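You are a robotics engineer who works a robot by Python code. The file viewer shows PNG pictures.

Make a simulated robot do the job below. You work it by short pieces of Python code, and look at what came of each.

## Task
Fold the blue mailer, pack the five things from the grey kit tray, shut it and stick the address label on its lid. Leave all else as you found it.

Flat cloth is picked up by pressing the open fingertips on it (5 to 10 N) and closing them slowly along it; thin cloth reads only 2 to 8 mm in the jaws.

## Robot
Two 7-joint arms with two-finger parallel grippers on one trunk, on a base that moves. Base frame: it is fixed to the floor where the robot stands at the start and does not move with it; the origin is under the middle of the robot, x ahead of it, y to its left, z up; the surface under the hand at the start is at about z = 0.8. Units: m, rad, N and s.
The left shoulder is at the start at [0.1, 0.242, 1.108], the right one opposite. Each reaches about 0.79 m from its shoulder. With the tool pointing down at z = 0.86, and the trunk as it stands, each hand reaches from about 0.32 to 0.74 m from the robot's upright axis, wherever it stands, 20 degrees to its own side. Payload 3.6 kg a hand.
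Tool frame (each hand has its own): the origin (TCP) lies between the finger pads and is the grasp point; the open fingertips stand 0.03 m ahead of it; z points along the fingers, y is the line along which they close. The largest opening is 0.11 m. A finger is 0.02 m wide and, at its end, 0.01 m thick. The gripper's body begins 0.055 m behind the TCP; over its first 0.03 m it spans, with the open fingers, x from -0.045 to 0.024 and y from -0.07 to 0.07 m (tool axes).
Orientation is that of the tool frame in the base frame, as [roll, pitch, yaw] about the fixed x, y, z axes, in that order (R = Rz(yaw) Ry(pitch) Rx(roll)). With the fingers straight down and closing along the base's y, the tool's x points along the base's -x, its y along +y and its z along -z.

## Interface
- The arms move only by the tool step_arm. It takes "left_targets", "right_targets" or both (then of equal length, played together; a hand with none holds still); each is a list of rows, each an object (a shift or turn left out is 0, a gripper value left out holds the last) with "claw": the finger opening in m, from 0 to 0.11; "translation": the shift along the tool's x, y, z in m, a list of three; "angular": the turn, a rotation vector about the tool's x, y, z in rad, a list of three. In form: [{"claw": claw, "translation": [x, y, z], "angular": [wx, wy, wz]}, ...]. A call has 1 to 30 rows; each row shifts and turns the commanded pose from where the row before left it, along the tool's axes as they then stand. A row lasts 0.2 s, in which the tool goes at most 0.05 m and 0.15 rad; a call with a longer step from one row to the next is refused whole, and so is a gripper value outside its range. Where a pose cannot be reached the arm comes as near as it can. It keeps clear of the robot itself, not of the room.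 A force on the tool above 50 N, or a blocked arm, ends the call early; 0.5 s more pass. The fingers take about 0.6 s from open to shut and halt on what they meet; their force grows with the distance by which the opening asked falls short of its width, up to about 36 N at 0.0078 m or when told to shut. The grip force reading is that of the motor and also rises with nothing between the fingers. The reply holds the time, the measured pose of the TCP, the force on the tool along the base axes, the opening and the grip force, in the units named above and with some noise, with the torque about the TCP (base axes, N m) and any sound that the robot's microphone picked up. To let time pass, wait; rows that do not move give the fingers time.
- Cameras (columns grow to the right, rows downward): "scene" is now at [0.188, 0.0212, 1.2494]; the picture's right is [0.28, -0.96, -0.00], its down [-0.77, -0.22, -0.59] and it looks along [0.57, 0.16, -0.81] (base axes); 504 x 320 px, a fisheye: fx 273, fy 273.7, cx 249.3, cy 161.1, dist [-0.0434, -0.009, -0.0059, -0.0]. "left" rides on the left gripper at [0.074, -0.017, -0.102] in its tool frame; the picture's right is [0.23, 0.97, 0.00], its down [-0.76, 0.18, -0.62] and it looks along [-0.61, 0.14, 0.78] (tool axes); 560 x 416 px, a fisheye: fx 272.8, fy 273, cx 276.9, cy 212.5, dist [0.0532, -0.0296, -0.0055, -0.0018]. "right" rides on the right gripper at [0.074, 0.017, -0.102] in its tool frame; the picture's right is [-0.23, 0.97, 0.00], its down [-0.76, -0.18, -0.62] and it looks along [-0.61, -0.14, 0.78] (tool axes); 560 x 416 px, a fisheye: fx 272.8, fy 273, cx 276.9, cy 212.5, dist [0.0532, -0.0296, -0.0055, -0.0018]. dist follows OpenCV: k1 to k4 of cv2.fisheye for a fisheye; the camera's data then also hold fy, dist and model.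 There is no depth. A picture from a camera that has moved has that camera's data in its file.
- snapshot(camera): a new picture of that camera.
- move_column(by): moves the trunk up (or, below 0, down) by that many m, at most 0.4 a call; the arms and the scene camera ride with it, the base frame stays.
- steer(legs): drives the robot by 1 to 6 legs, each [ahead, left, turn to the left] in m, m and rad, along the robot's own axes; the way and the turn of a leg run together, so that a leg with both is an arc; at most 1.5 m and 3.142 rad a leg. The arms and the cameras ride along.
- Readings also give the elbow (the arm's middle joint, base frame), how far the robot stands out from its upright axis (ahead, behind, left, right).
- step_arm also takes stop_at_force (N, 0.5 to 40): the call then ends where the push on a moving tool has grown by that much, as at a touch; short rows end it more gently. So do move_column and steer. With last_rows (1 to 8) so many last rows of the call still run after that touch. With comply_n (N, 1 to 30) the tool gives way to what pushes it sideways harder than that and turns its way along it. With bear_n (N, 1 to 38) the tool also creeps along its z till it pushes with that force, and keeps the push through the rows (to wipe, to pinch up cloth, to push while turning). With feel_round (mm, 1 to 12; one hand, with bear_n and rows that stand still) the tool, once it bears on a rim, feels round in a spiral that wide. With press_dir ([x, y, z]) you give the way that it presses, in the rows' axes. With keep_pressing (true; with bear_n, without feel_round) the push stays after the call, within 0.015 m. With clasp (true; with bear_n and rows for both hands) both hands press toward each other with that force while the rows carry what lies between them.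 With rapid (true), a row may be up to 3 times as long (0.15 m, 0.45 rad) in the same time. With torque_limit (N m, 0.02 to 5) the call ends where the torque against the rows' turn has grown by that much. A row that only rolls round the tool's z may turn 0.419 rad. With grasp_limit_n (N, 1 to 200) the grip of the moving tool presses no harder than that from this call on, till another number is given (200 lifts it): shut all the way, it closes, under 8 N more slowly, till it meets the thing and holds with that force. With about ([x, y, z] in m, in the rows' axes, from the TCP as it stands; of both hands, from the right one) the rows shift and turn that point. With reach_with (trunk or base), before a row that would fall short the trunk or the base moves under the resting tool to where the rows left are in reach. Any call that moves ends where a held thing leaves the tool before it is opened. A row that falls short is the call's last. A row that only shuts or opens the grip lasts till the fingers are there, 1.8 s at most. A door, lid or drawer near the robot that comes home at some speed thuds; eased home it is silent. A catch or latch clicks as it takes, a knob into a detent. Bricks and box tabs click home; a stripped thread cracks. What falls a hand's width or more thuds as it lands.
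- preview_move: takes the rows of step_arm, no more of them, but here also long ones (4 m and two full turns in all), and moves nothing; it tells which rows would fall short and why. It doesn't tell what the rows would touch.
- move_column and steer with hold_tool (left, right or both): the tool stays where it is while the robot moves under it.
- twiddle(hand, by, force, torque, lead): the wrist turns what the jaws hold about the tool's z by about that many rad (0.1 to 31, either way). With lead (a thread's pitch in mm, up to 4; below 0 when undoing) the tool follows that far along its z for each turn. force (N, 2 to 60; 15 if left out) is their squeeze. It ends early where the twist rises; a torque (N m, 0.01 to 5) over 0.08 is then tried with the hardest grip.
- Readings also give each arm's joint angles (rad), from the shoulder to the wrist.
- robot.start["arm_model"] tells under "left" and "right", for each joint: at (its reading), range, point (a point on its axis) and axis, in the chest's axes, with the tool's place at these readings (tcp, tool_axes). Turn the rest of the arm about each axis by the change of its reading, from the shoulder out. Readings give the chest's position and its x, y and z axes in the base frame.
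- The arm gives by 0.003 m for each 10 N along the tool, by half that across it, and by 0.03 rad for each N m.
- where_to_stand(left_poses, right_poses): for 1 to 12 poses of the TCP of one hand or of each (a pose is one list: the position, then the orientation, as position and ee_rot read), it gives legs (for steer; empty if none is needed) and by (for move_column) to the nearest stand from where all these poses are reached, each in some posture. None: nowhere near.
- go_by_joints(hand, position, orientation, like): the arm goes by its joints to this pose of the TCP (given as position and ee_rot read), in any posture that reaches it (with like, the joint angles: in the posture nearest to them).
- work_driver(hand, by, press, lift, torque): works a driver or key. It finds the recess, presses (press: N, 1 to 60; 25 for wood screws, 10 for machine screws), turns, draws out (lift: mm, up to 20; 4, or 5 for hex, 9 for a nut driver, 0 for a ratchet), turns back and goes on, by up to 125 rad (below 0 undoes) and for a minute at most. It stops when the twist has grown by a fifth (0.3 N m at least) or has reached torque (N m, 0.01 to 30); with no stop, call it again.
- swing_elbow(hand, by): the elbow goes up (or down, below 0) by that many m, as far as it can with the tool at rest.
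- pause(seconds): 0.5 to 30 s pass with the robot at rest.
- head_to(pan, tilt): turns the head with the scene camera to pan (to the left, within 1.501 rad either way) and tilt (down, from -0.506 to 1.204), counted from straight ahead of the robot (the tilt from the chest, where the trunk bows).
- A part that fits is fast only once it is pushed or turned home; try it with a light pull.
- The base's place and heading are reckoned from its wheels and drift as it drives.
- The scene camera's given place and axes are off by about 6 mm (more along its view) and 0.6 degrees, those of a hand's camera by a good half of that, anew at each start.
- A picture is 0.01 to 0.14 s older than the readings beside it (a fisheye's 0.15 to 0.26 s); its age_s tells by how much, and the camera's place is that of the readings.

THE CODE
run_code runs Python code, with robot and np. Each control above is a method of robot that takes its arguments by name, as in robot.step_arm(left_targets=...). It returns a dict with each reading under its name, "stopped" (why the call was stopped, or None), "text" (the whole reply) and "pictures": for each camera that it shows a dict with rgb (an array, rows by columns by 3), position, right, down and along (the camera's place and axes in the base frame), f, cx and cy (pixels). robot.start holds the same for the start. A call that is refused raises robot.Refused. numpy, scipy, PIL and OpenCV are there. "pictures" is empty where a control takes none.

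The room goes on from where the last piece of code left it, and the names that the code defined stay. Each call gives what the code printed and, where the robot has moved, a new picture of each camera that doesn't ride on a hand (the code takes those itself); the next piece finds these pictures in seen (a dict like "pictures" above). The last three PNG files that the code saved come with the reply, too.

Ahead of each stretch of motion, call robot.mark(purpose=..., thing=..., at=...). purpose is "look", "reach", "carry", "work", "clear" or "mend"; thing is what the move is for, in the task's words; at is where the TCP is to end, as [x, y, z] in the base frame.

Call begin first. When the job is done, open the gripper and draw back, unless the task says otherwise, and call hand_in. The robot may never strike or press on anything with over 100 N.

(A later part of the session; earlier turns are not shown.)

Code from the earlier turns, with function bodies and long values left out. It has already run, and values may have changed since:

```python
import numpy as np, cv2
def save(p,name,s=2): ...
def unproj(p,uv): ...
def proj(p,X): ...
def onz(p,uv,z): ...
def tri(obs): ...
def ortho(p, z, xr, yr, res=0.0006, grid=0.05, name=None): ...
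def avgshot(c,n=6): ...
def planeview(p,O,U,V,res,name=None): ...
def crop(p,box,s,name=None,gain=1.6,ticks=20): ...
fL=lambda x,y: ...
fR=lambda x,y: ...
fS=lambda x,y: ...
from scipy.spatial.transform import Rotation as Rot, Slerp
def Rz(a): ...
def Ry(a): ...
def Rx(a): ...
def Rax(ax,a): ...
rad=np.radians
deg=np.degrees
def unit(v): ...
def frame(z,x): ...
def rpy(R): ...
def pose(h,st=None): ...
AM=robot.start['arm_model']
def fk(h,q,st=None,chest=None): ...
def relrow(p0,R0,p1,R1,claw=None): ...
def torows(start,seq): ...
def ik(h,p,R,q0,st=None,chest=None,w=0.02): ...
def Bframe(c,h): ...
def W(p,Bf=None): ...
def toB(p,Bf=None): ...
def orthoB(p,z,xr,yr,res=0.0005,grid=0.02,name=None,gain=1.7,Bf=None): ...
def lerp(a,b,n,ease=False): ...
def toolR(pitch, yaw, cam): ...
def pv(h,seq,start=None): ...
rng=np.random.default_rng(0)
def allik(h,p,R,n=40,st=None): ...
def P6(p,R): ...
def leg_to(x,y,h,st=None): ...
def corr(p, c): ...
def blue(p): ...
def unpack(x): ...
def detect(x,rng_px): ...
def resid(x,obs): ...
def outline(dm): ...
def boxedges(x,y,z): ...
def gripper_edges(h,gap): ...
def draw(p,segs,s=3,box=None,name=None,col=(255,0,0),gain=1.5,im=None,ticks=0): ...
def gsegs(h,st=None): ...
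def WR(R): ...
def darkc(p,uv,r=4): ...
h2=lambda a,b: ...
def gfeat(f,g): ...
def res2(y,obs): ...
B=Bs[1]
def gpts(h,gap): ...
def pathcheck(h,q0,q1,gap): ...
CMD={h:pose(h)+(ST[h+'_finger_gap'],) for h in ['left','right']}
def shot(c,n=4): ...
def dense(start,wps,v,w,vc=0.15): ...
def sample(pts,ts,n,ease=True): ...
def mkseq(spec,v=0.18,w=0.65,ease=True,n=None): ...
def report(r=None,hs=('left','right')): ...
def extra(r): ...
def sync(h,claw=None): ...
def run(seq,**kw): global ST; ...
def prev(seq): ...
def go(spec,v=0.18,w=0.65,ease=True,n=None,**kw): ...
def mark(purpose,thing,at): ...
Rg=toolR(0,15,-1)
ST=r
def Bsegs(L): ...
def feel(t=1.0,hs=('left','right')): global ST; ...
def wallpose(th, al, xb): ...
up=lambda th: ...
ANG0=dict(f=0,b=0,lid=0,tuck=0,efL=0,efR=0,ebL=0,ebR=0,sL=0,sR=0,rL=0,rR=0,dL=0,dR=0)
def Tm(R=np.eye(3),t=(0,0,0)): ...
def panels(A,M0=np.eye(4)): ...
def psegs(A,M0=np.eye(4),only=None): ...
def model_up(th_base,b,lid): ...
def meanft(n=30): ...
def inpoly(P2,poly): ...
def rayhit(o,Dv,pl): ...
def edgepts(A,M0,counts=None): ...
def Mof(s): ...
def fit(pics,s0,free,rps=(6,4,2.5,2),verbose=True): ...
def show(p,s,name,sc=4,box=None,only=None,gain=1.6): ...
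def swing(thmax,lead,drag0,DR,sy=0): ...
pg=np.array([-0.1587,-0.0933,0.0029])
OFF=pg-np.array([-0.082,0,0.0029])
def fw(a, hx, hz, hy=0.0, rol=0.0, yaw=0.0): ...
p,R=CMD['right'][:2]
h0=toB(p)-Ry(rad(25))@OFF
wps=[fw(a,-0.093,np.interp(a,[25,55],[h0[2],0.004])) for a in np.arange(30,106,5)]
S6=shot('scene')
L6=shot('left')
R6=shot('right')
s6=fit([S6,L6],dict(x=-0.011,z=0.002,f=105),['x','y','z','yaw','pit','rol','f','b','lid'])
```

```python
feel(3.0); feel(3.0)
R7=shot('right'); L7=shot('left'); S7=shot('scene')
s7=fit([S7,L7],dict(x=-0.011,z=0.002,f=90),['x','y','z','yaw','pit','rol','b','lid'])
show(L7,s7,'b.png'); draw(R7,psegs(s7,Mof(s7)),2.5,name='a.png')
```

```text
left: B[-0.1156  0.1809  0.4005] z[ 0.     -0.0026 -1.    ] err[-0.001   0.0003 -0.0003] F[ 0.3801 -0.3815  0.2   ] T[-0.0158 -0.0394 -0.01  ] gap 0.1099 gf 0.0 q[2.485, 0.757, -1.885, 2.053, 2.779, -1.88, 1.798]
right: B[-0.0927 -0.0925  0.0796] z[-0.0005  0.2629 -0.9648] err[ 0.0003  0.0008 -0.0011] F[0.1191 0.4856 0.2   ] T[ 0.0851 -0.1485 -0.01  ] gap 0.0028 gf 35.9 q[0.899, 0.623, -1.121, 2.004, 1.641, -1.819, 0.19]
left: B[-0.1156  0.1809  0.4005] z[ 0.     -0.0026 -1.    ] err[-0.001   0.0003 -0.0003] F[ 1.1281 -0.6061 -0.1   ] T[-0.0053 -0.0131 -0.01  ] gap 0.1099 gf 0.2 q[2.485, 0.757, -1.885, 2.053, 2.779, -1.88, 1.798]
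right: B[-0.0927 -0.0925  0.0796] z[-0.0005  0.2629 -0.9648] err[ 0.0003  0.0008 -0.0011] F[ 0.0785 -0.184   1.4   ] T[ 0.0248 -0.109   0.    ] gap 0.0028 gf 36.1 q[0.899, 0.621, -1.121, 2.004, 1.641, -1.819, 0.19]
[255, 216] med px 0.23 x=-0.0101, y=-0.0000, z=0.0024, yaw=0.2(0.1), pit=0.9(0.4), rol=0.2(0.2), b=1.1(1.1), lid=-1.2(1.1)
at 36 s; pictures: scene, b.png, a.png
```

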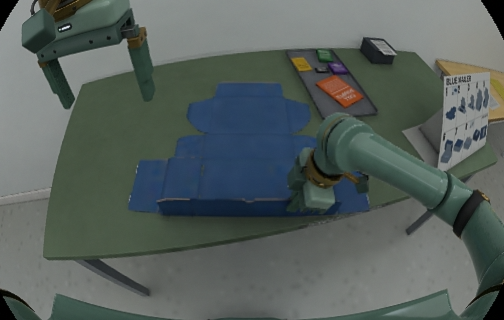

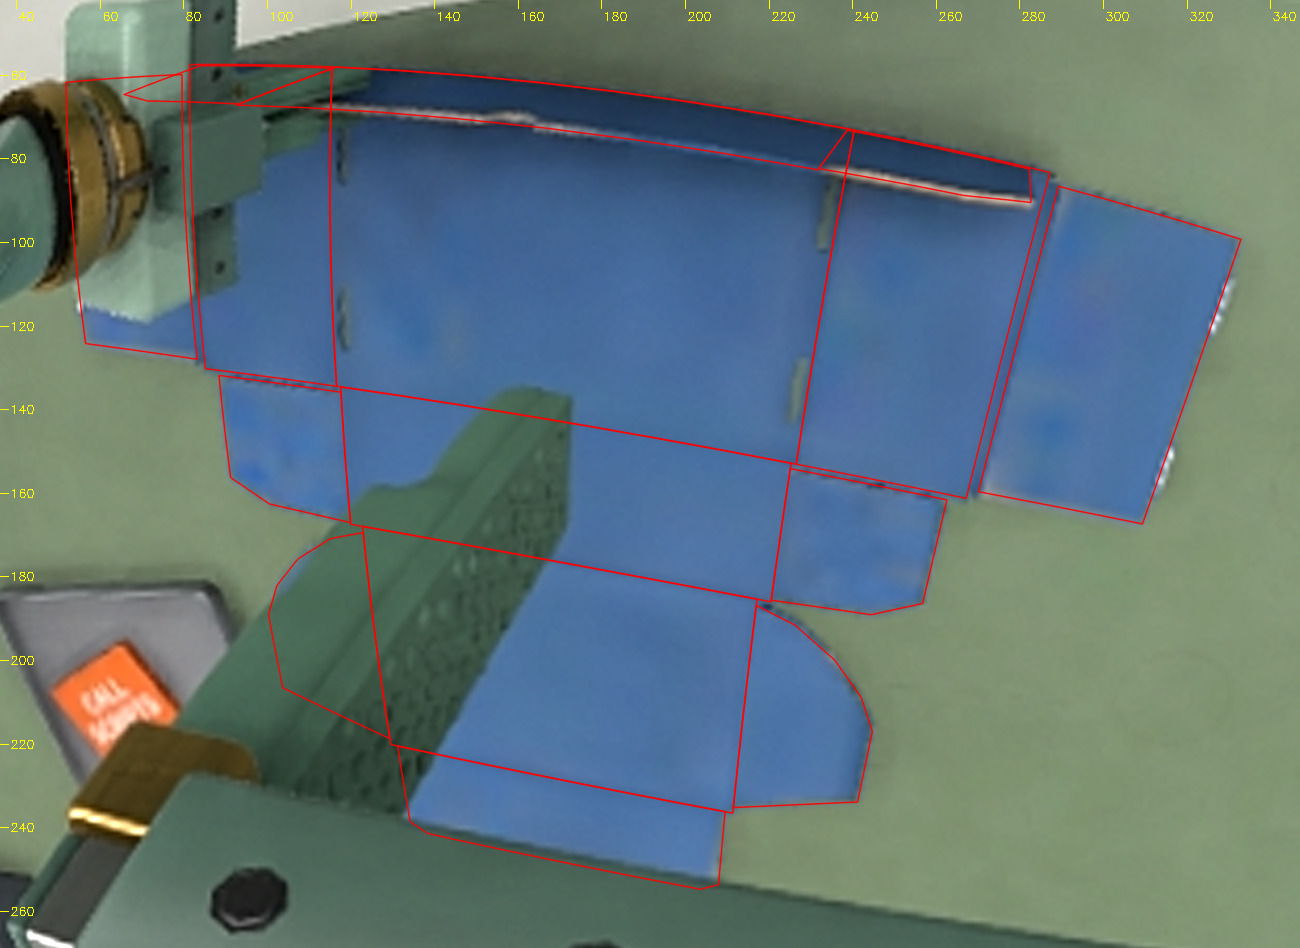

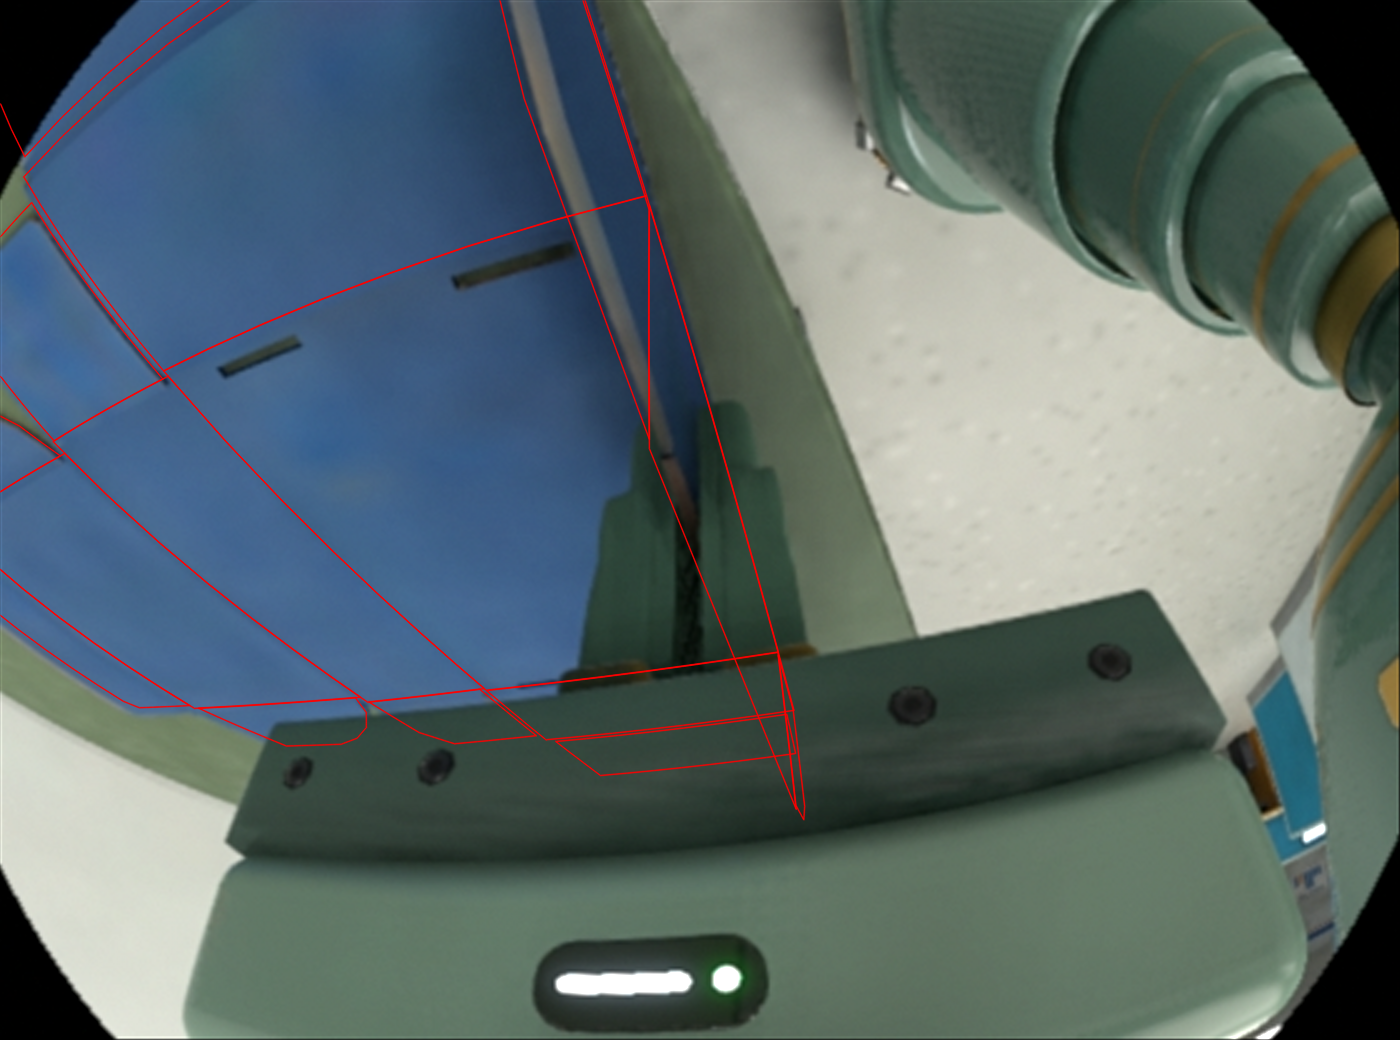

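```python
def hold(h,n=3): return [CMD[h]]*n
def goread(spec,n=4,**kw):
    seq=mkseq(spec,**kw); 
    if not prev(seq): raise RuntimeError
    seq={h:s+[s[-1]]*n for h,s in seq.items()}; r=run(seq); report(hs=list(spec)); return r
mark('look','rest angle of the front wall crease',fw(70,-0.093,0.004)[0])
r=goread({'right':[fw(a,-0.093,0.004) for a in [80,70]]},w=0.5)
print(r['text'])
```

```text
preview 5 rows: every row is in reach
  >> right joints allow a turn about the tool's z of: [3.316, -4.014]
right: B[-0.1189 -0.0947  0.0755] z[ 0.3315  0.2635 -0.9059] err[ 0.0004 -0.0014 -0.0006] F[-0.5262 -0.5505 -0.8   ] T[ 0.038  -0.0381  0.01  ] gap 0.0028 gf 35.4 q[0.709, 0.689, -1.143, 2.278, 1.105, -1.744, 0.241]
time_s: 37.4
left_position: [0.4399, 0.6017, 1.1997]
left_ee_rot: [-3.139, 0.0, 2.741]
left_wrist_force: [0.6, -0.4, -0.4]
left_mean force: [-0.11, -0.08, 0.18]
left_torque: [-0.02, 0.01, 0.01]
left_finger_gap: 0.1099
left_grasp_force: 0.0
left_joint angles: [2.485, 0.757, -1.885, 2.053, 2.779, -1.88, 1.798]
left_elbow: [0.4211, 0.889, 1.381]
right_position: [0.3288, 0.3494, 0.8747]
right_ee_rot: [-2.779, 0.25, -1.88]
right_wrist_force: [-0.7, -0.3, -0.8]
right_mean force: [-0.63, -0.12, 0.33]
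right_torque: [0.02, -0.05, 0.01]
right_finger_gap: 0.0028
right_grasp_force: 35.4
right_joint angles: [0.709, 0.689, -1.143, 2.278, 1.105, -1.744, 0.241]
right_elbow: [0.0655, 0.1143, 1.0018]
right joints allow a turn about the tool's z of: [3.316, -4.014]
trunk travel left (down, up): [-0.326, 0.437]
robot x, y, heading: [0.0288, 0.5865, -0.4]
stands out: [0.427, 0.293, 0.506, 0.491]
chest position: [0.0685, 0.5671, 1.2129]
chest axes: [[0.9137, -0.3865, -0.1254], [0.3895, 0.921, 0.0], [0.1155, -0.0488, 0.9921]]
head pan, tilt: [-0.002, 0.948]
at 37 s; pictures: scene
```

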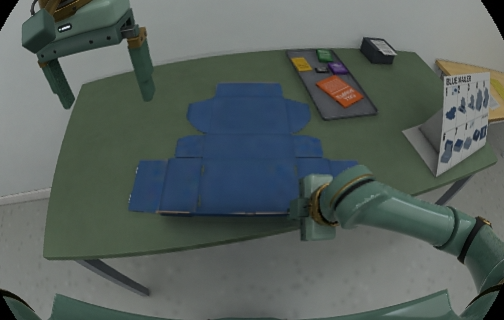

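```python
def chest_at(dz,dx=0,dy=0,dh=0,st=None):
    # dz: trunk shift from the present height
    x,y,hd=(st or ST)['robot x, y, heading']; u=(st or ST)['chest position'][2]+dz-1.2125
    p=np.array([0.0435-0.365*u+dx,dy,1.2125+u]); pit=0.126-0.98*u
    return np.array([x,y,0])+Rz(hd)@p,Rz(hd+dh)@Ry(pit)
def Mwall_b(s): return Mof(s)@Tm(Ry(-rad(s['b'])),(0.082,0,0))
def earpose(Mb,back=0.0,tilt=20,rt=0.062,Yt=0.111):
    z=np.array([-np.sin(rad(tilt)),-np.cos(rad(tilt)),0]); R=frame(z,[1,0,0]); p=np.array([rt,Yt,0])-(0.03+back)*z
    return Mb[:3,:3]@p+Mb[:3,3],Mb[:3,:3]@R
def state_from_R(hx,hy,hz,yaw,rol,tilt,b,**k):
    R=Rz(rad(yaw))@Rx(rad(rol))@Ry(rad(tilt)); c=np.array([hx,hy,hz])+R@[0.082,0,0]; e=deg(Rot.from_matrix(R).as_euler('ZYX'))
    return dict(ANG0,x=c[0],y=c[1],z=c[2],yaw=e[0],pit=e[1],rol=e[2],b=b,**k)
def track(h,seq,q,chest=None,n=4,w=0.02,show=True):
    out=[]; a=fk(h,q,chest=chest)[:2]
    for s in seq:
        b=(W(s[0]),WR(s[1]))
        for t in lerp(a,b,n): q,e1,e2=ik(h,t[0],t[1],q,chest=chest,w=w)
        a=b; f=fk(h,q,chest=chest); out.append(q)
        if show: print('  ',np.round(q,2),'err',round(e1,4),round(e2,3),'elbow',np.round(toB(f[2][3]),2),'d',round(np.linalg.norm(f[2][5]-f[2][1]),3))
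    return out
for dz in [0,-0.06,-0.1]:
    ch=chest_at(dz); print('dz',dz)
    s=state_from_R(-0.105,0,0.11,15,8,13,4)
    s2=state_from_R(-0.10,0,0.04,8,3,0,50); s3=state_from_R(-0.093,0,0.003,0,0,0,95)
    track('left',[(np.array([0.0,0.30,0.3]),frame([0,-0.7,-0.7],[0.3,1,0])),earpose(Mwall_b(s),0.10),earpose(Mwall_b(s)),earpose(Mwall_b(s2)),earpose(Mwall_b(s3))],ST['left_joint angles'],ch)
    track('right',[fw(90,-0.093,0.004),fw(90,-0.105,0.11,0,8,15),fw(90,-0.093,0.004)],ST['right_joint angles'],ch)
print({k:np.round(v[np.argmin(v[:,2])],3) for k,v in panels(dict(s,f=75,lid=3),Mof(s)).items()})
```

```text
dz 0
   [ 1.63  1.15 -1.41  1.57  2.76 -1.62 -1.12] err 0.0 0.0 elbow [-0.27  0.52  0.41] d 0.466
   [ 1.09  0.43 -0.52  0.19  2.85 -2.27 -2.61] err 0.0309 0.141 elbow [-0.17  0.37  0.27] d 0.603
   [ 1.07  0.28 -0.56  0.19  2.79 -2.14 -2.69] err 0.0127 0.059 elbow [-0.16  0.32  0.25] d 0.603
   [ 1.04 -0.14  0.93  0.8   1.65 -2.86 -3.  ] err 0.0185 0.028 elbow [-0.17  0.23  0.23] d 0.576
   [ 0.68 -0.1   0.35  1.38  2.22 -2.86 -3.  ] err 0.0754 0.385 elbow [-0.24  0.23  0.16] d 0.5
   [ 0.9   0.62 -1.11  2.    1.65 -1.83  0.18] err 0.0 0.0 elbow [-0.23 -0.4   0.23] d 0.375
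   [ 1.07  0.67 -1.    1.99  2.05 -1.91 -0.06] err 0.0 0.0 elbow [-0.2  -0.41  0.27] d 0.377
   [ 0.89  0.62 -1.1   2.    1.65 -1.83  0.18] err 0.0 0.0 elbow [-0.23 -0.4   0.23] d 0.375
dz -0.06
   [ 1.79  1.19 -1.36  1.64  2.84 -1.75 -0.94] err 0.0 0.0 elbow [-0.26  0.53  0.36] d 0.453
   [ 1.21  0.43 -0.29  0.19  2.86 -2.57 -2.3 ] err 0.0067 0.029 elbow [-0.14  0.37  0.23] d 0.603
   [ 0.92  0.35 -0.24  0.76  2.65 -2.17 -2.3 ] err 0.0 0.0 elbow [-0.18  0.35  0.15] d 0.579
   [ 0.91  0.17  0.06  1.01  2.25 -2.34 -3.  ] err 0.0 0.0 elbow [-0.18  0.3   0.14] d 0.553
   [ 0.73 -0.1   0.33  1.49  2.32 -2.86 -3.  ] err 0.0435 0.246 elbow [-0.22  0.23  0.1 ] d 0.481
   [ 1.08  0.66 -1.11  2.16  1.83 -1.95  0.39] err 0.0 0.0 elbow [-0.19 -0.41  0.2 ] d 0.335
   [ 1.25  0.69 -0.97  2.1   2.23 -2.    0.13] err 0.0 0.0 elbow [-0.17 -0.42  0.24] d 0.35
   [ 1.07  0.66 -1.1   2.16  1.83 -1.96  0.39] err 0.0 0.0 elbow [-0.19 -0.41  0.2 ] d 0.335
dz -0.1
   [ 1.56  1.13 -0.84  1.65  2.86 -2.02 -0.62] err 0.0 0.0 elbow [-0.24  0.52  0.29] d 0.45
   [ 1.06  0.41  0.09  0.66  2.86 -2.75 -1.82] err 0.0002 0.003 elbow [-0.16  0.38  0.14] d 0.587
   [ 0.88  0.17  0.23  1.04  2.55 -2.54 -1.8 ] err 0.0 0.0 elbow [-0.18  0.31  0.08] d 0.55
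   [ 0.95  0.    0.33  1.21  2.45 -2.86 -2.46] err 0.0 0.0 elbow [-0.16  0.26  0.09] d 0.527
   [ 0.77 -0.09  0.32  1.56  2.38 -2.86 -3.  ] err 0.0249 0.148 elbow [-0.2   0.23  0.06] d 0.467
   [ 1.22  0.68 -1.11  2.25  1.97 -2.    0.52] err 0.0 0.0 elbow [-0.16 -0.41  0.18] d 0.313
   [ 1.39  0.7  -0.95  2.15  2.36 -2.04  0.24] err 0.0 0.0 elbow [-0.15 -0.42  0.22] d 0.338
   [ 1.22  0.68 -1.1   2.25  1.97 -2.01  0.52] err 0.0 0.0 elbow [-0.16 -0.41  0.18] d 0.313
{'base': array([ 0.079, -0.071,  0.056]), 'f': array([-0.074, -0.115,  0.093]), 'b': array([ 0.157, -0.046,  0.044]), 'lid': array([0.309, 0.005, 0.028]), 'tuck': array([0.373, 0.028, 0.022]), 'efL': array([-0.136,  0.114,  0.13 ]), 'ebL': array([0.094, 0.184, 0.078]), 'sL': array([0.017, 0.163, 0.091]), 'rL': array([-0.011,  0.248,  0.104]), 'dL': array([0.246, 0.219, 0.06 ]), 'efR': array([-0.054, -0.19 ,  0.085]), 'ebR': array([ 0.16 , -0.125,  0.036]), 'sR': array([ 0.101, -0.152,  0.045]), 'rR': array([ 0.117, -0.238,  0.034]), 'dR': array([ 0.3  , -0.074,  0.021])}
at 37 s; pictures: none, as the robot has not moved
```

```python
def allik2(h,p,R,n=30,chest=None):
    rg=np.array(AM[h]['range']); out=[]
    for i in range(n):
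        q,e1,e2=ik(h,W(p),WR(R),rng.uniform(rg[:,0],rg[:,1]),chest=chest,w=0.01)
        if e1<1e-3 and e2<5e-3: out.append(q)
    out=sorted(out,key=lambda q:(q[5]>0,q[2]))
    for q in out: print('  ',np.round(q,2),np.round(toB(fk(h,q,chest=chest)[2][3]),2))
    return out
ch=chest_at(-0.08)
s=state_from_R(-0.115,0,0.10,15,8,13,4); s3=state_from_R(-0.093,0,0.003,0,0,0,95)
print('grasp'); allik2('left',*earpose(Mwall_b(s)),chest=ch)
print('hold'); o=allik2('left',*earpose(Mwall_b(s3)),chest=ch)
```

```text
grasp
   [ 1.43  0.7  -1.83  0.96 -2.56 -1.63 -3.  ] [-0.16  0.43  0.24]
   [ 1.25  0.71 -1.43  0.96 -2.86 -1.65 -2.84] [-0.17  0.43  0.2 ]
   [ 1.25  0.71 -1.43  0.96 -2.86 -1.65 -2.84] [-0.17  0.43  0.2 ]
   [ 1.25  0.71 -1.43  0.96 -2.86 -1.65 -2.84] [-0.17  0.43  0.2 ]
   [ 0.87  0.46 -0.38  0.96  2.74 -2.   -2.33] [-0.2   0.38  0.12]
   [ 0.88  0.06  0.45  0.96  2.56 -2.86 -1.65] [-0.18  0.28  0.11]
   [ 0.88  0.06  0.45  0.96  2.56 -2.86 -1.65] [-0.18  0.28  0.11]
   [ 1.67  0.57 -2.44  0.96  0.05  1.74 -1.12] [-0.13  0.4   0.28]
   [ 1.55  0.66 -2.12  0.96 -0.19  1.66 -0.96] [-0.15  0.42  0.26]
   [ 1.22  0.7  -1.37  0.96 -0.76  1.65 -0.67] [-0.18  0.43  0.2 ]
   [ 1.17  0.69 -1.28  0.96 -0.84  1.67 -0.64] [-0.18  0.43  0.19]
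   [ 1.14  0.69 -1.2   0.96 -0.91  1.68 -0.62] [-0.18  0.42  0.19]
   [ 1.1   0.67 -1.11  0.96 -0.98  1.7  -0.6 ] [-0.19  0.42  0.18]
   [ 1.07  0.66 -1.03  0.96 -1.05  1.72 -0.58] [-0.19  0.42  0.17]
   [ 1.06  0.65 -1.01  0.96 -1.08  1.73 -0.57] [-0.19  0.42  0.17]
   [ 1.04  0.64 -0.94  0.96 -1.14  1.75 -0.56] [-0.19  0.42  0.16]
   [ 1.02  0.63 -0.9   0.96 -1.17  1.76 -0.55] [-0.19  0.41  0.16]
   [ 0.94  0.57 -0.67  0.96 -1.4   1.85 -0.52] [-0.2   0.4   0.14]
   [ 0.93  0.55 -0.62  0.96 -1.46  1.87 -0.51] [-0.2   0.4   0.14]
   [ 0.86  0.43 -0.31  0.96 -1.82  2.05 -0.53] [-0.2   0.37  0.12]
hold
   [ 1.93  0.56 -2.57  1.39 -2.22 -1.08  0.96] [-0.12  0.4   0.35]
   [ 1.19  0.78 -1.27  1.39  2.77 -1.1   1.79] [-0.19  0.45  0.2 ]
   [ 0.83  0.56 -0.57  1.39  2.34 -1.49  2.18] [-0.22  0.4   0.12]
   [ 0.83  0.56 -0.57  1.39  2.34 -1.49  2.18] [-0.22  0.4   0.12]
   [ 0.72  0.06  0.15  1.39  2.08 -2.28  2.58] [-0.22  0.27  0.07]
   [ 1.77 -0.4   2.23  1.39  0.01 -2.58  1.51] [-0.1   0.15  0.31]
   [ 1.93 -0.24  2.57  1.39 -0.57 -2.17  1.13] [-0.09  0.19  0.35]
   [ 1.93 -0.24  2.57  1.39 -0.57 -2.17  1.13] [-0.09  0.19  0.35]
   [ 1.62  0.77 -1.97  1.39 -0.29  0.96 -2.3 ] [-0.16  0.45  0.28]
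   [ 1.22  0.78 -1.31  1.39 -0.93  1.08 -1.96] [-0.19  0.45  0.21]
   [ 1.12  0.76 -1.15  1.39 -1.08  1.14 -1.91] [-0.2   0.44  0.19]
   [ 0.85  0.59 -0.62  1.39 -1.61  1.45 -1.83] [-0.22  0.41  0.13]
   [ 0.73  0.36 -0.24  1.39 -2.07  1.79 -1.91] [-0.22  0.35  0.09]
   [ 0.72  0.27 -0.12  1.39 -2.25  1.93 -1.97] [-0.22  0.33  0.08]
   [ 0.79 -0.17  0.47  1.39  2.84  2.77 -2.73] [-0.2   0.21  0.09]
   [ 1.77 -0.4   2.24  1.39  1.06  2.57  2.56] [-0.1   0.15  0.31]
   [ 1.93 -0.24  2.57  1.39  1.05  2.17  2.75] [-0.09  0.19  0.35]
at 37 s; pictures: none, as the robot has not moved
```

```python
tg=fw(82,-0.112,0.10,0.0,8,15)
mark('carry','blue mailer, raised for a hold on its back wall',tg[0])
go({'right':[fw(76,-0.10,0.045,0,2,5),tg]},v=0.12,w=0.5)
r=robot.move_column(by=-0.08,hold_tool='right'); ST=r; extra(r); print(r['stopped']); sync('left'); report()
S8=shot('scene'); L8=shot('left'); R8=shot('right')
s8=fit([S8,L8],state_from_R(-0.112,0,0.10,15,8,15,5,lid=3,f=67),['x','y','z','yaw','pit','rol','b','lid','tuck','sL','sR'])
show(S8,s8,'a.png'); show(L8,s8,'b.png')
print({k:np.round(v[np.argmin(v[:,2])],3) for k,v in panels(s8,Mof(s8)).items()})
```

```text
preview 5 rows: every row is in reach
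  >> right joints allow a turn about the tool's z of: [3.142, -2.967]
right: B[-0.0966 -0.1009  0.1613] z[ 0.0285  0.4125 -0.9105] err[-0.001   0.0014 -0.0009] F[ 0.0392 -0.092  -0.8   ] T[-0.0882 -0.1246  0.01  ] gap 0.0028 gf 35.9 q[0.981, 0.745, -1.007, 2.164, 1.817, -1.758, -0.079]
None
left: B[-0.1157  0.1803  0.3208] z[ 0.     -0.0026 -1.    ] err[0. 0. 0.] F[-0.0785  0.184   0.8   ] T[ 0.    0.   -0.02] gap 0.1099 gf 0.0 q[2.623, 0.78, -1.909, 2.143, 2.798, -1.834, 1.819]
right: B[-0.0969 -0.1004  0.1613] z[ 0.0294  0.4088 -0.9122] err[-0.0013  0.0018 -0.0009] F[-0.3152 -0.0257  0.2   ] T[-0.1104 -0.0471 -0.03  ] gap 0.0028 gf 36.0 q[1.253, 0.77, -0.981, 2.3, 2.065, -1.873, 0.155]
[235, 137] med px 0.28 x=-0.0359, y=0.0225, z=0.0772, yaw=17.5(0.1), pit=14.6(0.2), rol=7.7(0.2), b=4.9(1.0), lid=1.6(1.1), tuck=1.3(1.3), sL=0.7(0.4), sR=-1.0(0.3)
{'base': array([ 0.072, -0.071,  0.041]), 'f': array([-0.08 , -0.116,  0.082]), 'b': array([ 0.149, -0.045,  0.027]), 'lid': array([0.3  , 0.008, 0.006]), 'tuck': array([ 0.364,  0.032, -0.002]), 'efL': array([-0.144,  0.113,  0.116]), 'ebL': array([0.084, 0.184, 0.059]), 'sL': array([0.007, 0.163, 0.073]), 'rL': array([-0.021,  0.247,  0.086]), 'dL': array([0.235, 0.222, 0.035]), 'efR': array([-0.059, -0.191,  0.075]), 'ebR': array([ 0.154, -0.124,  0.02 ]), 'sR': array([ 0.095, -0.151,  0.028]), 'rR': array([ 0.111, -0.237,  0.017]), 'dR': array([ 0.292, -0.071,  0.   ])}
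at 41 s; pictures: scene, a.png, b.png
```

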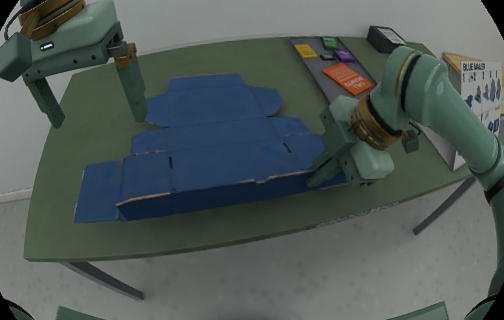

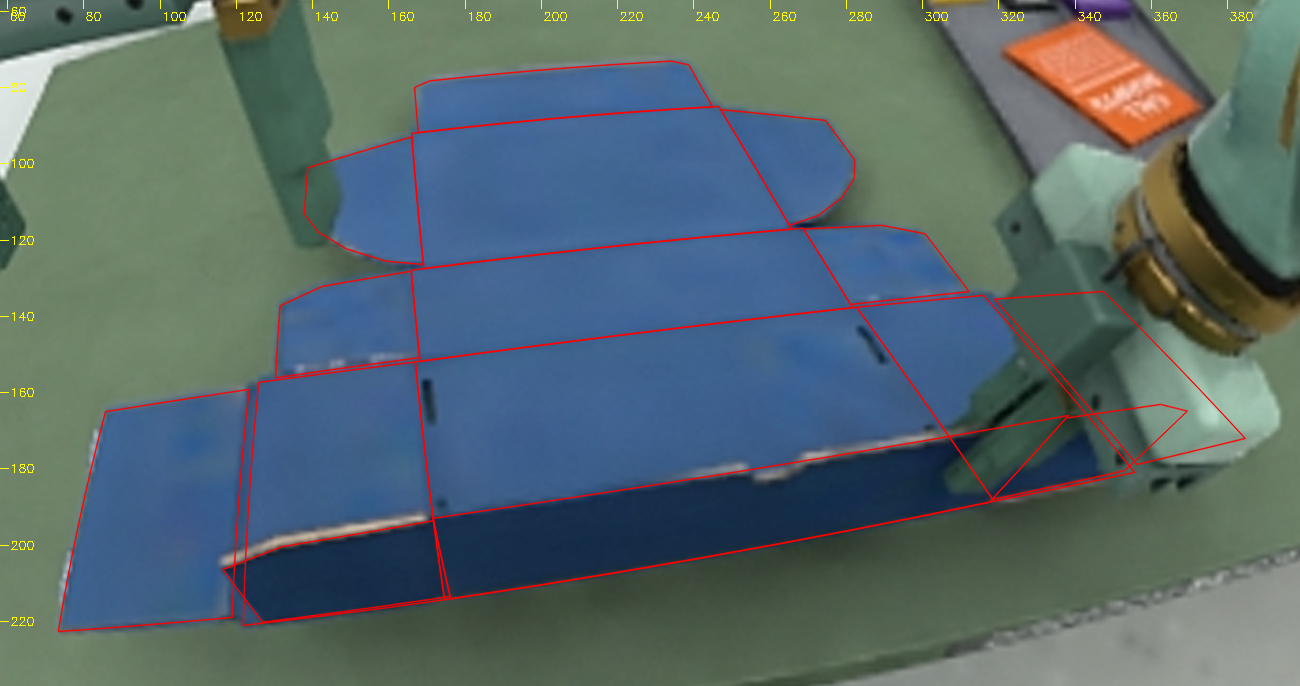

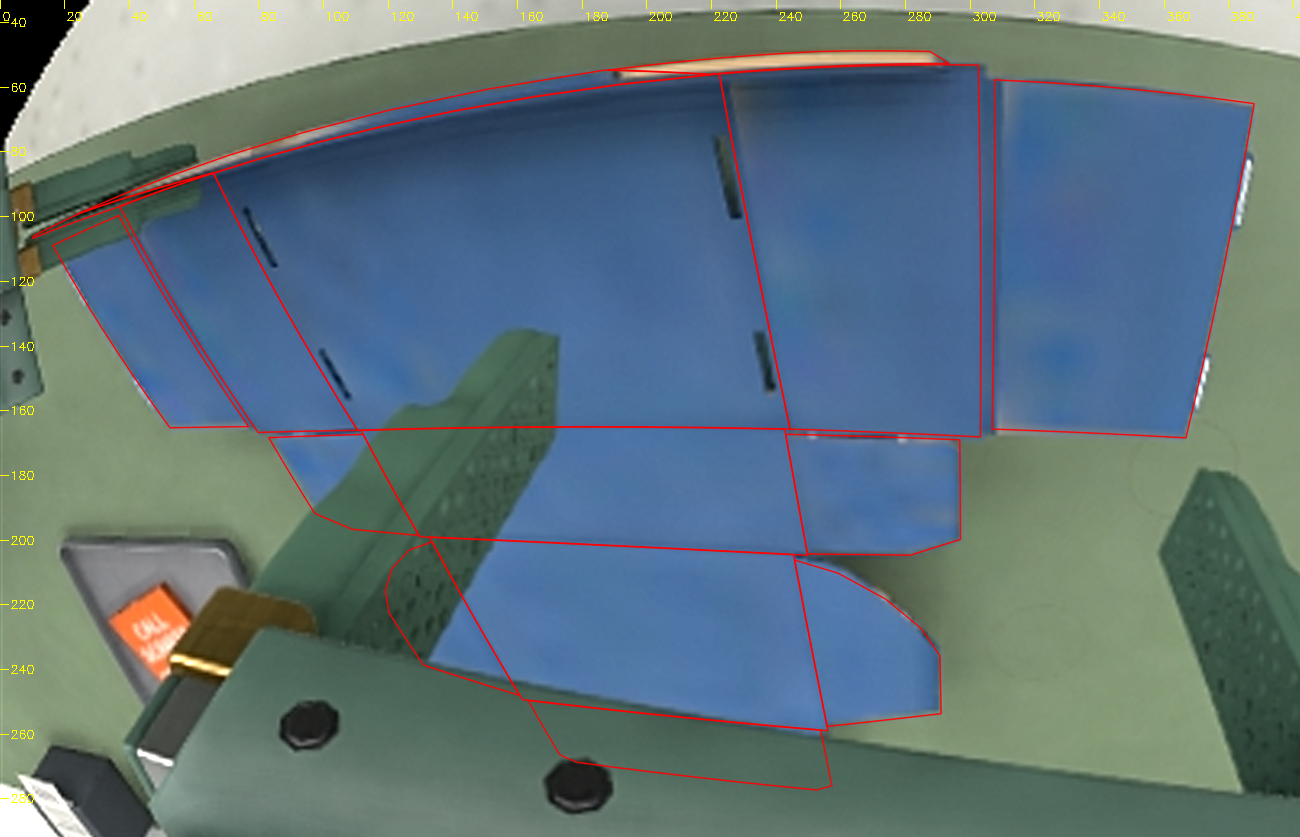

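```python
def gripper_boxes(h,gap):
    sy=-1 if h=='left' else 1; Bx={}
    for s,n in [(1,'+'),(-1,'-')]:
        Bx['tip'+n]=((-0.01,0.01),tuple(sorted((s*gap/2,s*(gap/2+0.011)))),(0.0,0.03))
        Bx['fing'+n]=((-0.01,0.01),tuple(sorted((s*gap/2,s*(gap/2+0.017)))),(-0.055,0.0))
        Bx['root'+n]=((-0.013,0.013),tuple(sorted((s*gap/2,s*(gap/2+0.017)))),(-0.072,-0.046))
    Bx['body']=((-0.024,0.024),(-0.056,0.056),(-0.115,-0.055))
    Bx['bump']=((-0.046,-0.024),(-0.022,0.022),(-0.115,-0.055))
    Bx['cam']=((0.062,0.10),(sy*0.017-0.017,sy*0.017+0.017),(-0.135,-0.095))
    Bx['arm']=((0.03,0.07),(sy*0.012-0.01,sy*0.012+0.01),(-0.145,-0.11))
    Bx['wrist']=((-0.04,0.04),(-0.04,0.04),(-0.23,-0.115))
    return Bx
def gripper_edges(h,gap): return [e for b in gripper_boxes(h,gap).values() for e in boxedges(*b)]
def panelpts(s,step=0.004):
    out={}
    for n,pl in panels(s,Mof(s)).items():
        u=unit(pl[1]-pl[0]); nn=unit(np.cross(u,pl[-1]-pl[0])); v=np.cross(nn,u); q=np.c_[(pl-pl[0])@u,(pl-pl[0])@v]
        a,b=np.meshgrid(np.arange(q[:,0].min(),q[:,0].max(),step),np.arange(q[:,1].min(),q[:,1].max(),step)); g=np.c_[a.ravel(),b.ravel()]; g=g[inpoly(g,q)]
        ed=np.vstack([np.linspace(pl[i],pl[(i+1)%len(pl)],max(2,int(np.linalg.norm(pl[i]-pl[(i+1)%len(pl)])/0.002))) for i in range(len(pl))])
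        out[n]=np.vstack([pl[0]+g[:,:1]*u+g[:,1:]*v,ed])
    return out
def clear(h,p,R,gap,s,lim=0.012,skip=(),PP=None):
    PP=PP or panelpts(s); res=[]
    for bn,b in gripper_boxes(h,gap).items():
        lo=np.array([k[0] for k in b]); hi=np.array([k[1] for k in b])
        c=np.array([[x,y,z] for x in b[0] for y in b[1] for z in b[2]])@R.T+p
        if c[:,2].min()<lim: res.append((bn,'table',round(float(c[:,2].min()),4)))
        for n,P in PP.items():
            if n in skip: continue
            q=(P-p)@R; dd=np.maximum(lo-q,q-hi); dist=np.where(dd.max(1)>0,np.linalg.norm(np.maximum(dd,0),axis=1),dd.max(1)).min()
            if dist<lim: res.append((bn,n,round(float(dist),4)))
    return res
pL,RL=earpose(Mwall_b(s8)); print(pL,RL[:,2],clear('left',pL,RL,0.03,s8,0.025))
pre,_=earpose(Mwall_b(s8),0.10); print(pre,clear('left',pre,RL,0.04,s8,0.025))
R1=Rax(RL[:,0],rad(0))@frame(unit(RL[:,2]+[0.25,0,-0.35]),RL[:,0]); p1=pre+[-0.005,0.0,0.085]
q1,e1,e2=ik('left',W(p1),WR(R1),[1.5,0.7,-1.7,1.0,-0.6,1.5,-0.8]); print(q1,e1,e2)
q0=np.array(ST['left_joint angles']); PP=panelpts(s8)
for t in np.linspace(0,1,11):
    p,R,pts_,_=fk('left',q0+(q1-q0)*t); print(round(t,1),toB(p),R[:,2]@B[1],clear('left',toB(p),B[1].T@R,0.11,s8,0.05,PP=PP))
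track('left',[(pre,RL),(pL,RL)],q1)
```

```text
[0.0708 0.2    0.0625] [-0.072  -0.9953 -0.0643] [('tip+', 'b', 0.015), ('tip+', 'lid', 0.0171), ('tip+', 'ebL', 0.015), ('tip+', 'dL', 0.019), ('fing+', 'b', 0.0218), ('fing+', 'ebL', 0.015), ('fing+', 'dL', 0.019), ('root+', 'ebL', 0.0156), ('tip-', 'b', 0.015), ('tip-', 'lid', 0.0171), ('tip-', 'ebL', 0.015), ('tip-', 'dL', 0.0193), ('fing-', 'b', 0.0218), ('fing-', 'ebL', 0.015), ('fing-', 'dL', 0.0195), ('root-', 'ebL', 0.0156), ('body', 'table', 0.0065), ('body', 'ebL', 0.0037), ('body', 'dL', 0.0177), ('bump', 'ebL', 0.0022), ('cam', 'table', 0.0151), ('cam', 'dL', 0.0085), ('wrist', 'table', 0.0227)]
[0.078  0.2995 0.0689] [('body', 'table', 0.0129), ('cam', 'table', 0.0216)]
[ 1.6522  1.1025 -1.751   1.3463 -0.6362  1.2724 -0.3796] 7.186516586732605e-12 5.2327004643161765e-11
0.0 [-0.1151  0.18    0.3201] [ 0.0003 -0.002  -1.    ] []
0.1 [-0.0417  0.1593  0.3181] [ 0.2159 -0.2074 -0.9542] []
0.2 [0.0336 0.1521 0.3279] [ 0.4481 -0.3575 -0.8194] []
0.3 [0.1002 0.159  0.3457] [ 0.6474 -0.4489 -0.6159] []
0.4 [0.1499 0.1755 0.3646] [ 0.7746 -0.5039 -0.3822] []
0.5 [0.1784 0.1947 0.3758] [ 0.8134 -0.5574 -0.1666] []
0.6 [0.1866 0.2113 0.3711] [ 0.7718 -0.6357 -0.0168] []
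0.7 [0.1778 0.2246 0.3445] [ 0.6713 -0.7406  0.0319] []
0.8 [0.1553 0.2393 0.295 ] [ 0.5319 -0.8463 -0.0315] []
0.9 [0.1204 0.2625 0.2278] [ 0.3624 -0.9134 -0.1857] []
1.0 [0.073  0.2995 0.1539] [ 0.1629 -0.9109 -0.3792] [('tip-', 'ebL', 0.0418)]
   [ 1.33  0.58 -1.78  0.35 -0.78  2.33 -1.19] err 0.0 0.0 elbow [-0.15  0.39  0.21] d 0.601
   [ 1.33  0.69 -1.69  0.91 -0.5   1.66 -0.82] err 0.0 0.0 elbow [-0.16  0.42  0.22] d 0.565
at 41 s; pictures: none, as the robot has not moved
```

```python
from scipy.optimize import brentq
def rest_state(hx,hy,hz,yaw,rol,pitch,b=5,lid=2):
    f=lambda t: min(v[:,2].min() for v in (lambda s:panels(s,Mof(s)))(state_from_R(hx,hy,hz,yaw,rol,t,b,lid=lid,f=pitch-t)).values())+0.001
    t=brentq(f,0,40); return state_from_R(hx,hy,hz,yaw,rol,t,b,lid=lid,f=pitch-t)
print({k:round(float(v),3) for k,v in rest_state(-0.112,0,0.10,15,8,82).items() if v})
HR=dict(hx=-0.115,hy=-0.02,hz=0.12,yaw=19,rol=10,pitch=84)
s9=rest_state(**HR); print({k:round(float(v),3) for k,v in s9.items() if v})
tg=fw(84,-0.115,0.12,-0.02,10,19); track('right',[tg],ST['right_joint angles'])
pL,RL=earpose(Mwall_b(s9)); pre,_=earpose(Mwall_b(s9),0.105); print(pL,pre,clear('left',pL,RL,0.03,s9,0.025))
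R1=frame(unit(RL[:,2]+[0.2,0,-0.3]),RL[:,0]); p1=pre+[0.0,0.015,0.07]
q1,e1,e2=ik('left',W(p1),WR(R1),[1.5,0.8,-1.7,1.2,-0.6,1.4,-0.6]); print(q1,e1,e2); track('left',[(pre,RL),(pL,RL)],q1)
q0=np.array(ST['left_joint angles'])
for t in np.linspace(0.6,1,5):
    p,R,pts_,_=fk('left',q0+(q1-q0)*t); print(round(t,1),toB(p),clear('left',toB(p),B[1].T@R,0.11,s8,0.05,PP=PP))
mark('reach','back wall of the blue mailer, by its left ear',pL)
r=robot.go_by_joints(hand='left',position=[float(v) for v in W(p1)],orientation=[float(v) for v in rpy(WR(R1))],like=[float(v) for v in q1]); ST=r; extra(r)
CMD['left']=(W(p1),WR(R1),0.11); report()
go({'left':[(pre,RL,0.04)],'right':[tg]},v=0.12)
S9=shot('scene'); L9=shot('left'); R9=shot('right')
s9=fit([S9,R9],s9,['x','y','z','yaw','pit','rol','b','lid','sL','sR'])
show(S9,s9,'a.png'); draw(L9,psegs(s9,Mof(s9)),2.5,name='b.png')
```

```text
{'f': 67.226, 'b': 5.0, 'lid': 2.0, 'x': -0.036, 'y': 0.023, 'z': 0.079, 'yaw': 17.102, 'pit': 14.627, 'rol': 8.27}
{'f': 67.131, 'b': 5.0, 'lid': 2.0, 'x': -0.042, 'y': 0.009, 'z': 0.097, 'yaw': 22.014, 'pit': 16.605, 'rol': 10.44}
   [ 1.28  0.82 -0.93  2.23  2.23 -1.89  0.01] err 0.0 0.0 elbow [-0.18 -0.45  0.24] d 0.317
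[0.0521 0.194  0.0827] [0.0533 0.2985 0.0925] [('tip+', 'b', 0.015), ('tip+', 'lid', 0.0171), ('tip+', 'ebL', 0.015), ('tip+', 'dL', 0.0189), ('fing+', 'b', 0.0218), ('fing+', 'ebL', 0.015), ('fing+', 'dL', 0.0189), ('root+', 'ebL', 0.0156), ('tip-', 'b', 0.015), ('tip-', 'lid', 0.0171), ('tip-', 'ebL', 0.015), ('tip-', 'dL', 0.0193), ('fing-', 'b', 0.0218), ('fing-', 'ebL', 0.015), ('fing-', 'dL', 0.0195), ('root-', 'ebL', 0.0156), ('body', 'ebL', 0.0037), ('body', 'dL', 0.0177), ('bump', 'ebL', 0.0022), ('cam', 'dL', 0.0088)]
[ 1.635   1.1877 -1.7141  1.4219 -0.6482  1.2779 -0.299 ] 4.5733988521032126e-12 3.110873501891582e-11
   [ 1.37  0.9  -1.69  0.96 -0.58  1.79 -0.79] err 0.0 0.0 elbow [-0.2   0.47  0.25] d 0.559
   [ 1.34  0.84 -1.66  1.22 -0.43  1.38 -0.61] err 0.0 0.0 elbow [-0.19  0.46  0.24] d 0.526
0.6 [0.1749 0.221  0.3738] []
0.7 [0.1638 0.2363 0.3485] []
0.8 [0.1391 0.2522 0.3005] []
0.9 [0.1023 0.2761 0.2348] []
1.0 [0.0533 0.3135 0.1625] []
left: B[0.0532 0.314  0.1615] z[ 0.1751 -0.9159 -0.3612] err[-0.      0.0005 -0.001 ] F[-0.0528 -0.1312  0.5   ] T[ 0.0302 -0.0198  0.    ] gap 0.1099 gf 0.0 q[1.702, 1.194, -1.785, 1.436, -0.616, 1.269, -0.304]
right: B[-0.0956 -0.1004  0.1604] z[ 0.0294  0.4088 -0.9122] err[ 0.      0.0018 -0.0018] F[-0.6561  0.2638 -1.3   ] T[-0.0908 -0.0931  0.    ] gap 0.0028 gf 35.8 q[1.271, 0.77, -0.979, 2.306, 2.08, -1.878, 0.168]
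preview 4 rows: every row is in reach
  >> left joints allow a turn about the tool's z of: [2.269, -4.014] | right joints allow a turn about the tool's z of: [3.316, -3.665]
left: B[0.0508 0.2974 0.0912] z[-0.0076 -0.9957 -0.0921] err[-0.0024 -0.0011 -0.0013] F[-0.0528 -0.1312 -0.3   ] T[0.0145 0.017  0.03  ] gap 0.0394 gf 0.1 q[1.408, 0.922, -1.74, 0.997, -0.532, 1.768, -0.796]
right: B[-0.0907 -0.1209  0.176 ] z[-0.0372  0.43   -0.9021] err[-0.0023  0.0011 -0.0029] F[ 0.3801 -0.3815  0.1   ] T[-0.0724 -0.0852  0.    ] gap 0.0028 gf 36.2 q[1.286, 0.826, -0.93, 2.244, 2.229, -1.887, 0.028]
[266, 131] med px 0.31 x=-0.0428, y=0.0059, z=0.0957, yaw=22.5(0.2), pit=16.0(0.3), rol=10.6(0.1), b=4.6(1.1), lid=2.3(0.9), sL=0.1(0.4), sR=0.1(0.6)
at 47 s; pictures: scene, a.png, b.png
```

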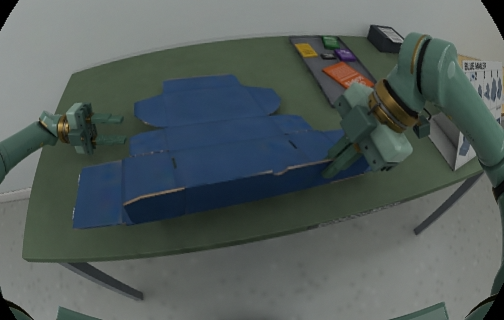

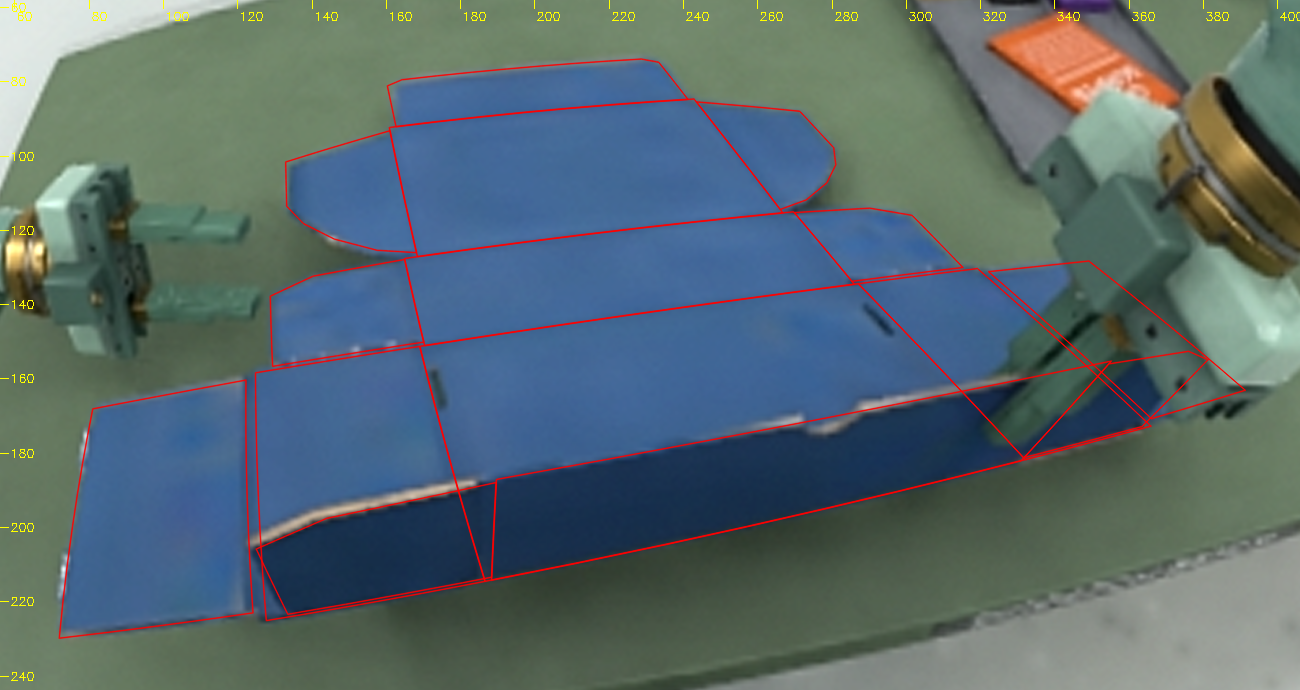

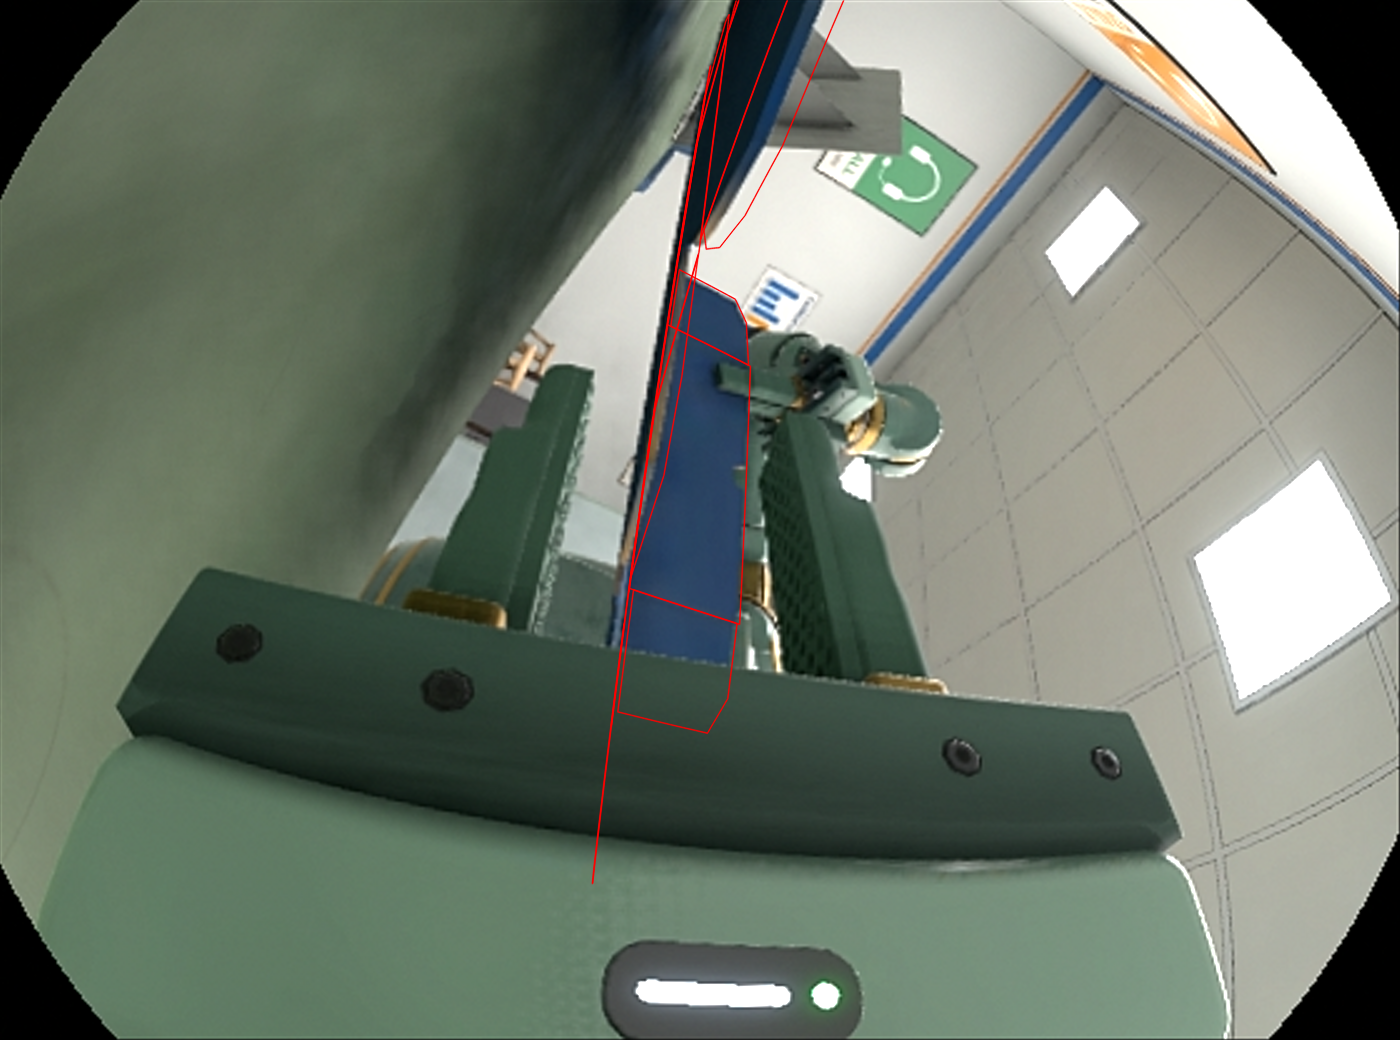

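```python
pL,RL=earpose(Mwall_b(s9),Yt=0.111); pL=pL+[0,0,-0.001]
mid,_=earpose(Mwall_b(s9),0.07)
go({'left':[(mid,RL,0.035),(pL,RL,0.018)]},v=0.09)
run({'left':[(CMD['left'][0],CMD['left'][1],0.0)]*1}); report()
S10=shot('scene'); L10=shot('left'); R10=shot('right')
s10=fit([S10,R10],s9,['x','y','z','yaw','pit','rol','b','lid','sL','sR'])
im=show(S10,s10,None,sc=7,box=(60,70,240,200)); draw(S10,gsegs('left'),7,(60,70,240,200),col=(255,255,0),im=im,name='a.png'); draw(L10,psegs(s10,Mof(s10)),2.5,name='b.png')
def inwall(h,M):
    p,R=pose(h); return np.linalg.inv(M)@Tm(B[1].T@R,toB(p))
GL=inwall('left',Mwall_b(s10)); print(GL, GL[:3,3]+0.03*GL[:3,2])
def Mwall_f(s): return Mof(s)@Tm(Ry(rad(s['f'])),(-0.082,0,0))
```

```text
preview 7 rows: every row is in reach
  >> left joints allow a turn about the tool's z of: [2.618, -4.014]
left: B[0.0515 0.1924 0.0807] z[-0.0022 -0.9951 -0.0989] err[ 0.0014  0.0012 -0.0015] F[-0.0785  0.184  -0.1   ] T[-0.0302  0.0198 -0.04  ] gap 0.0178 gf 0.0 q[1.365, 0.859, -1.679, 1.257, -0.398, 1.34, -0.607]
  >> left joints allow a turn about the tool's z of: [2.618, -4.014]
left: B[0.0519 0.1927 0.081 ] z[-0.0044 -0.9951 -0.0988] err[ 0.0018  0.0015 -0.0012] F[1.0132 1.1931 0.7   ] T[ 0.0026 -0.0315  0.    ] gap 0.0026 gf 35.3 q[1.367, 0.857, -1.679, 1.253, -0.4, 1.344, -0.607]
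right: B[-0.0896 -0.1212  0.1763] z[-0.0396  0.432  -0.901 ] err[-0.0012  0.0008 -0.0026] F[ 0.3544 -0.0663 -1.1   ] T[-0.046  -0.0196 -0.02  ] gap 0.0028 gf 36.1 q[1.288, 0.824, -0.93, 2.241, 2.231, -1.888, 0.026]
[257, 129] med px 0.31 x=-0.0440, y=0.0056, z=0.0990, yaw=22.4(0.2), pit=16.2(0.4), rol=10.5(0.2), b=4.4(1.2), lid=2.3(1.0), sL=-0.6(0.5), sR=0.0(0.7)
[[ 0.94   -0.0061 -0.3411  0.0764]
 [-0.3411 -0.002  -0.94    0.1393]
 [ 0.0051  1.     -0.0039 -0.004 ]
 [ 0.      0.      0.      1.    ]] [ 0.0662  0.1111 -0.0041]
at 49 s; pictures: scene, a.png, b.png
```

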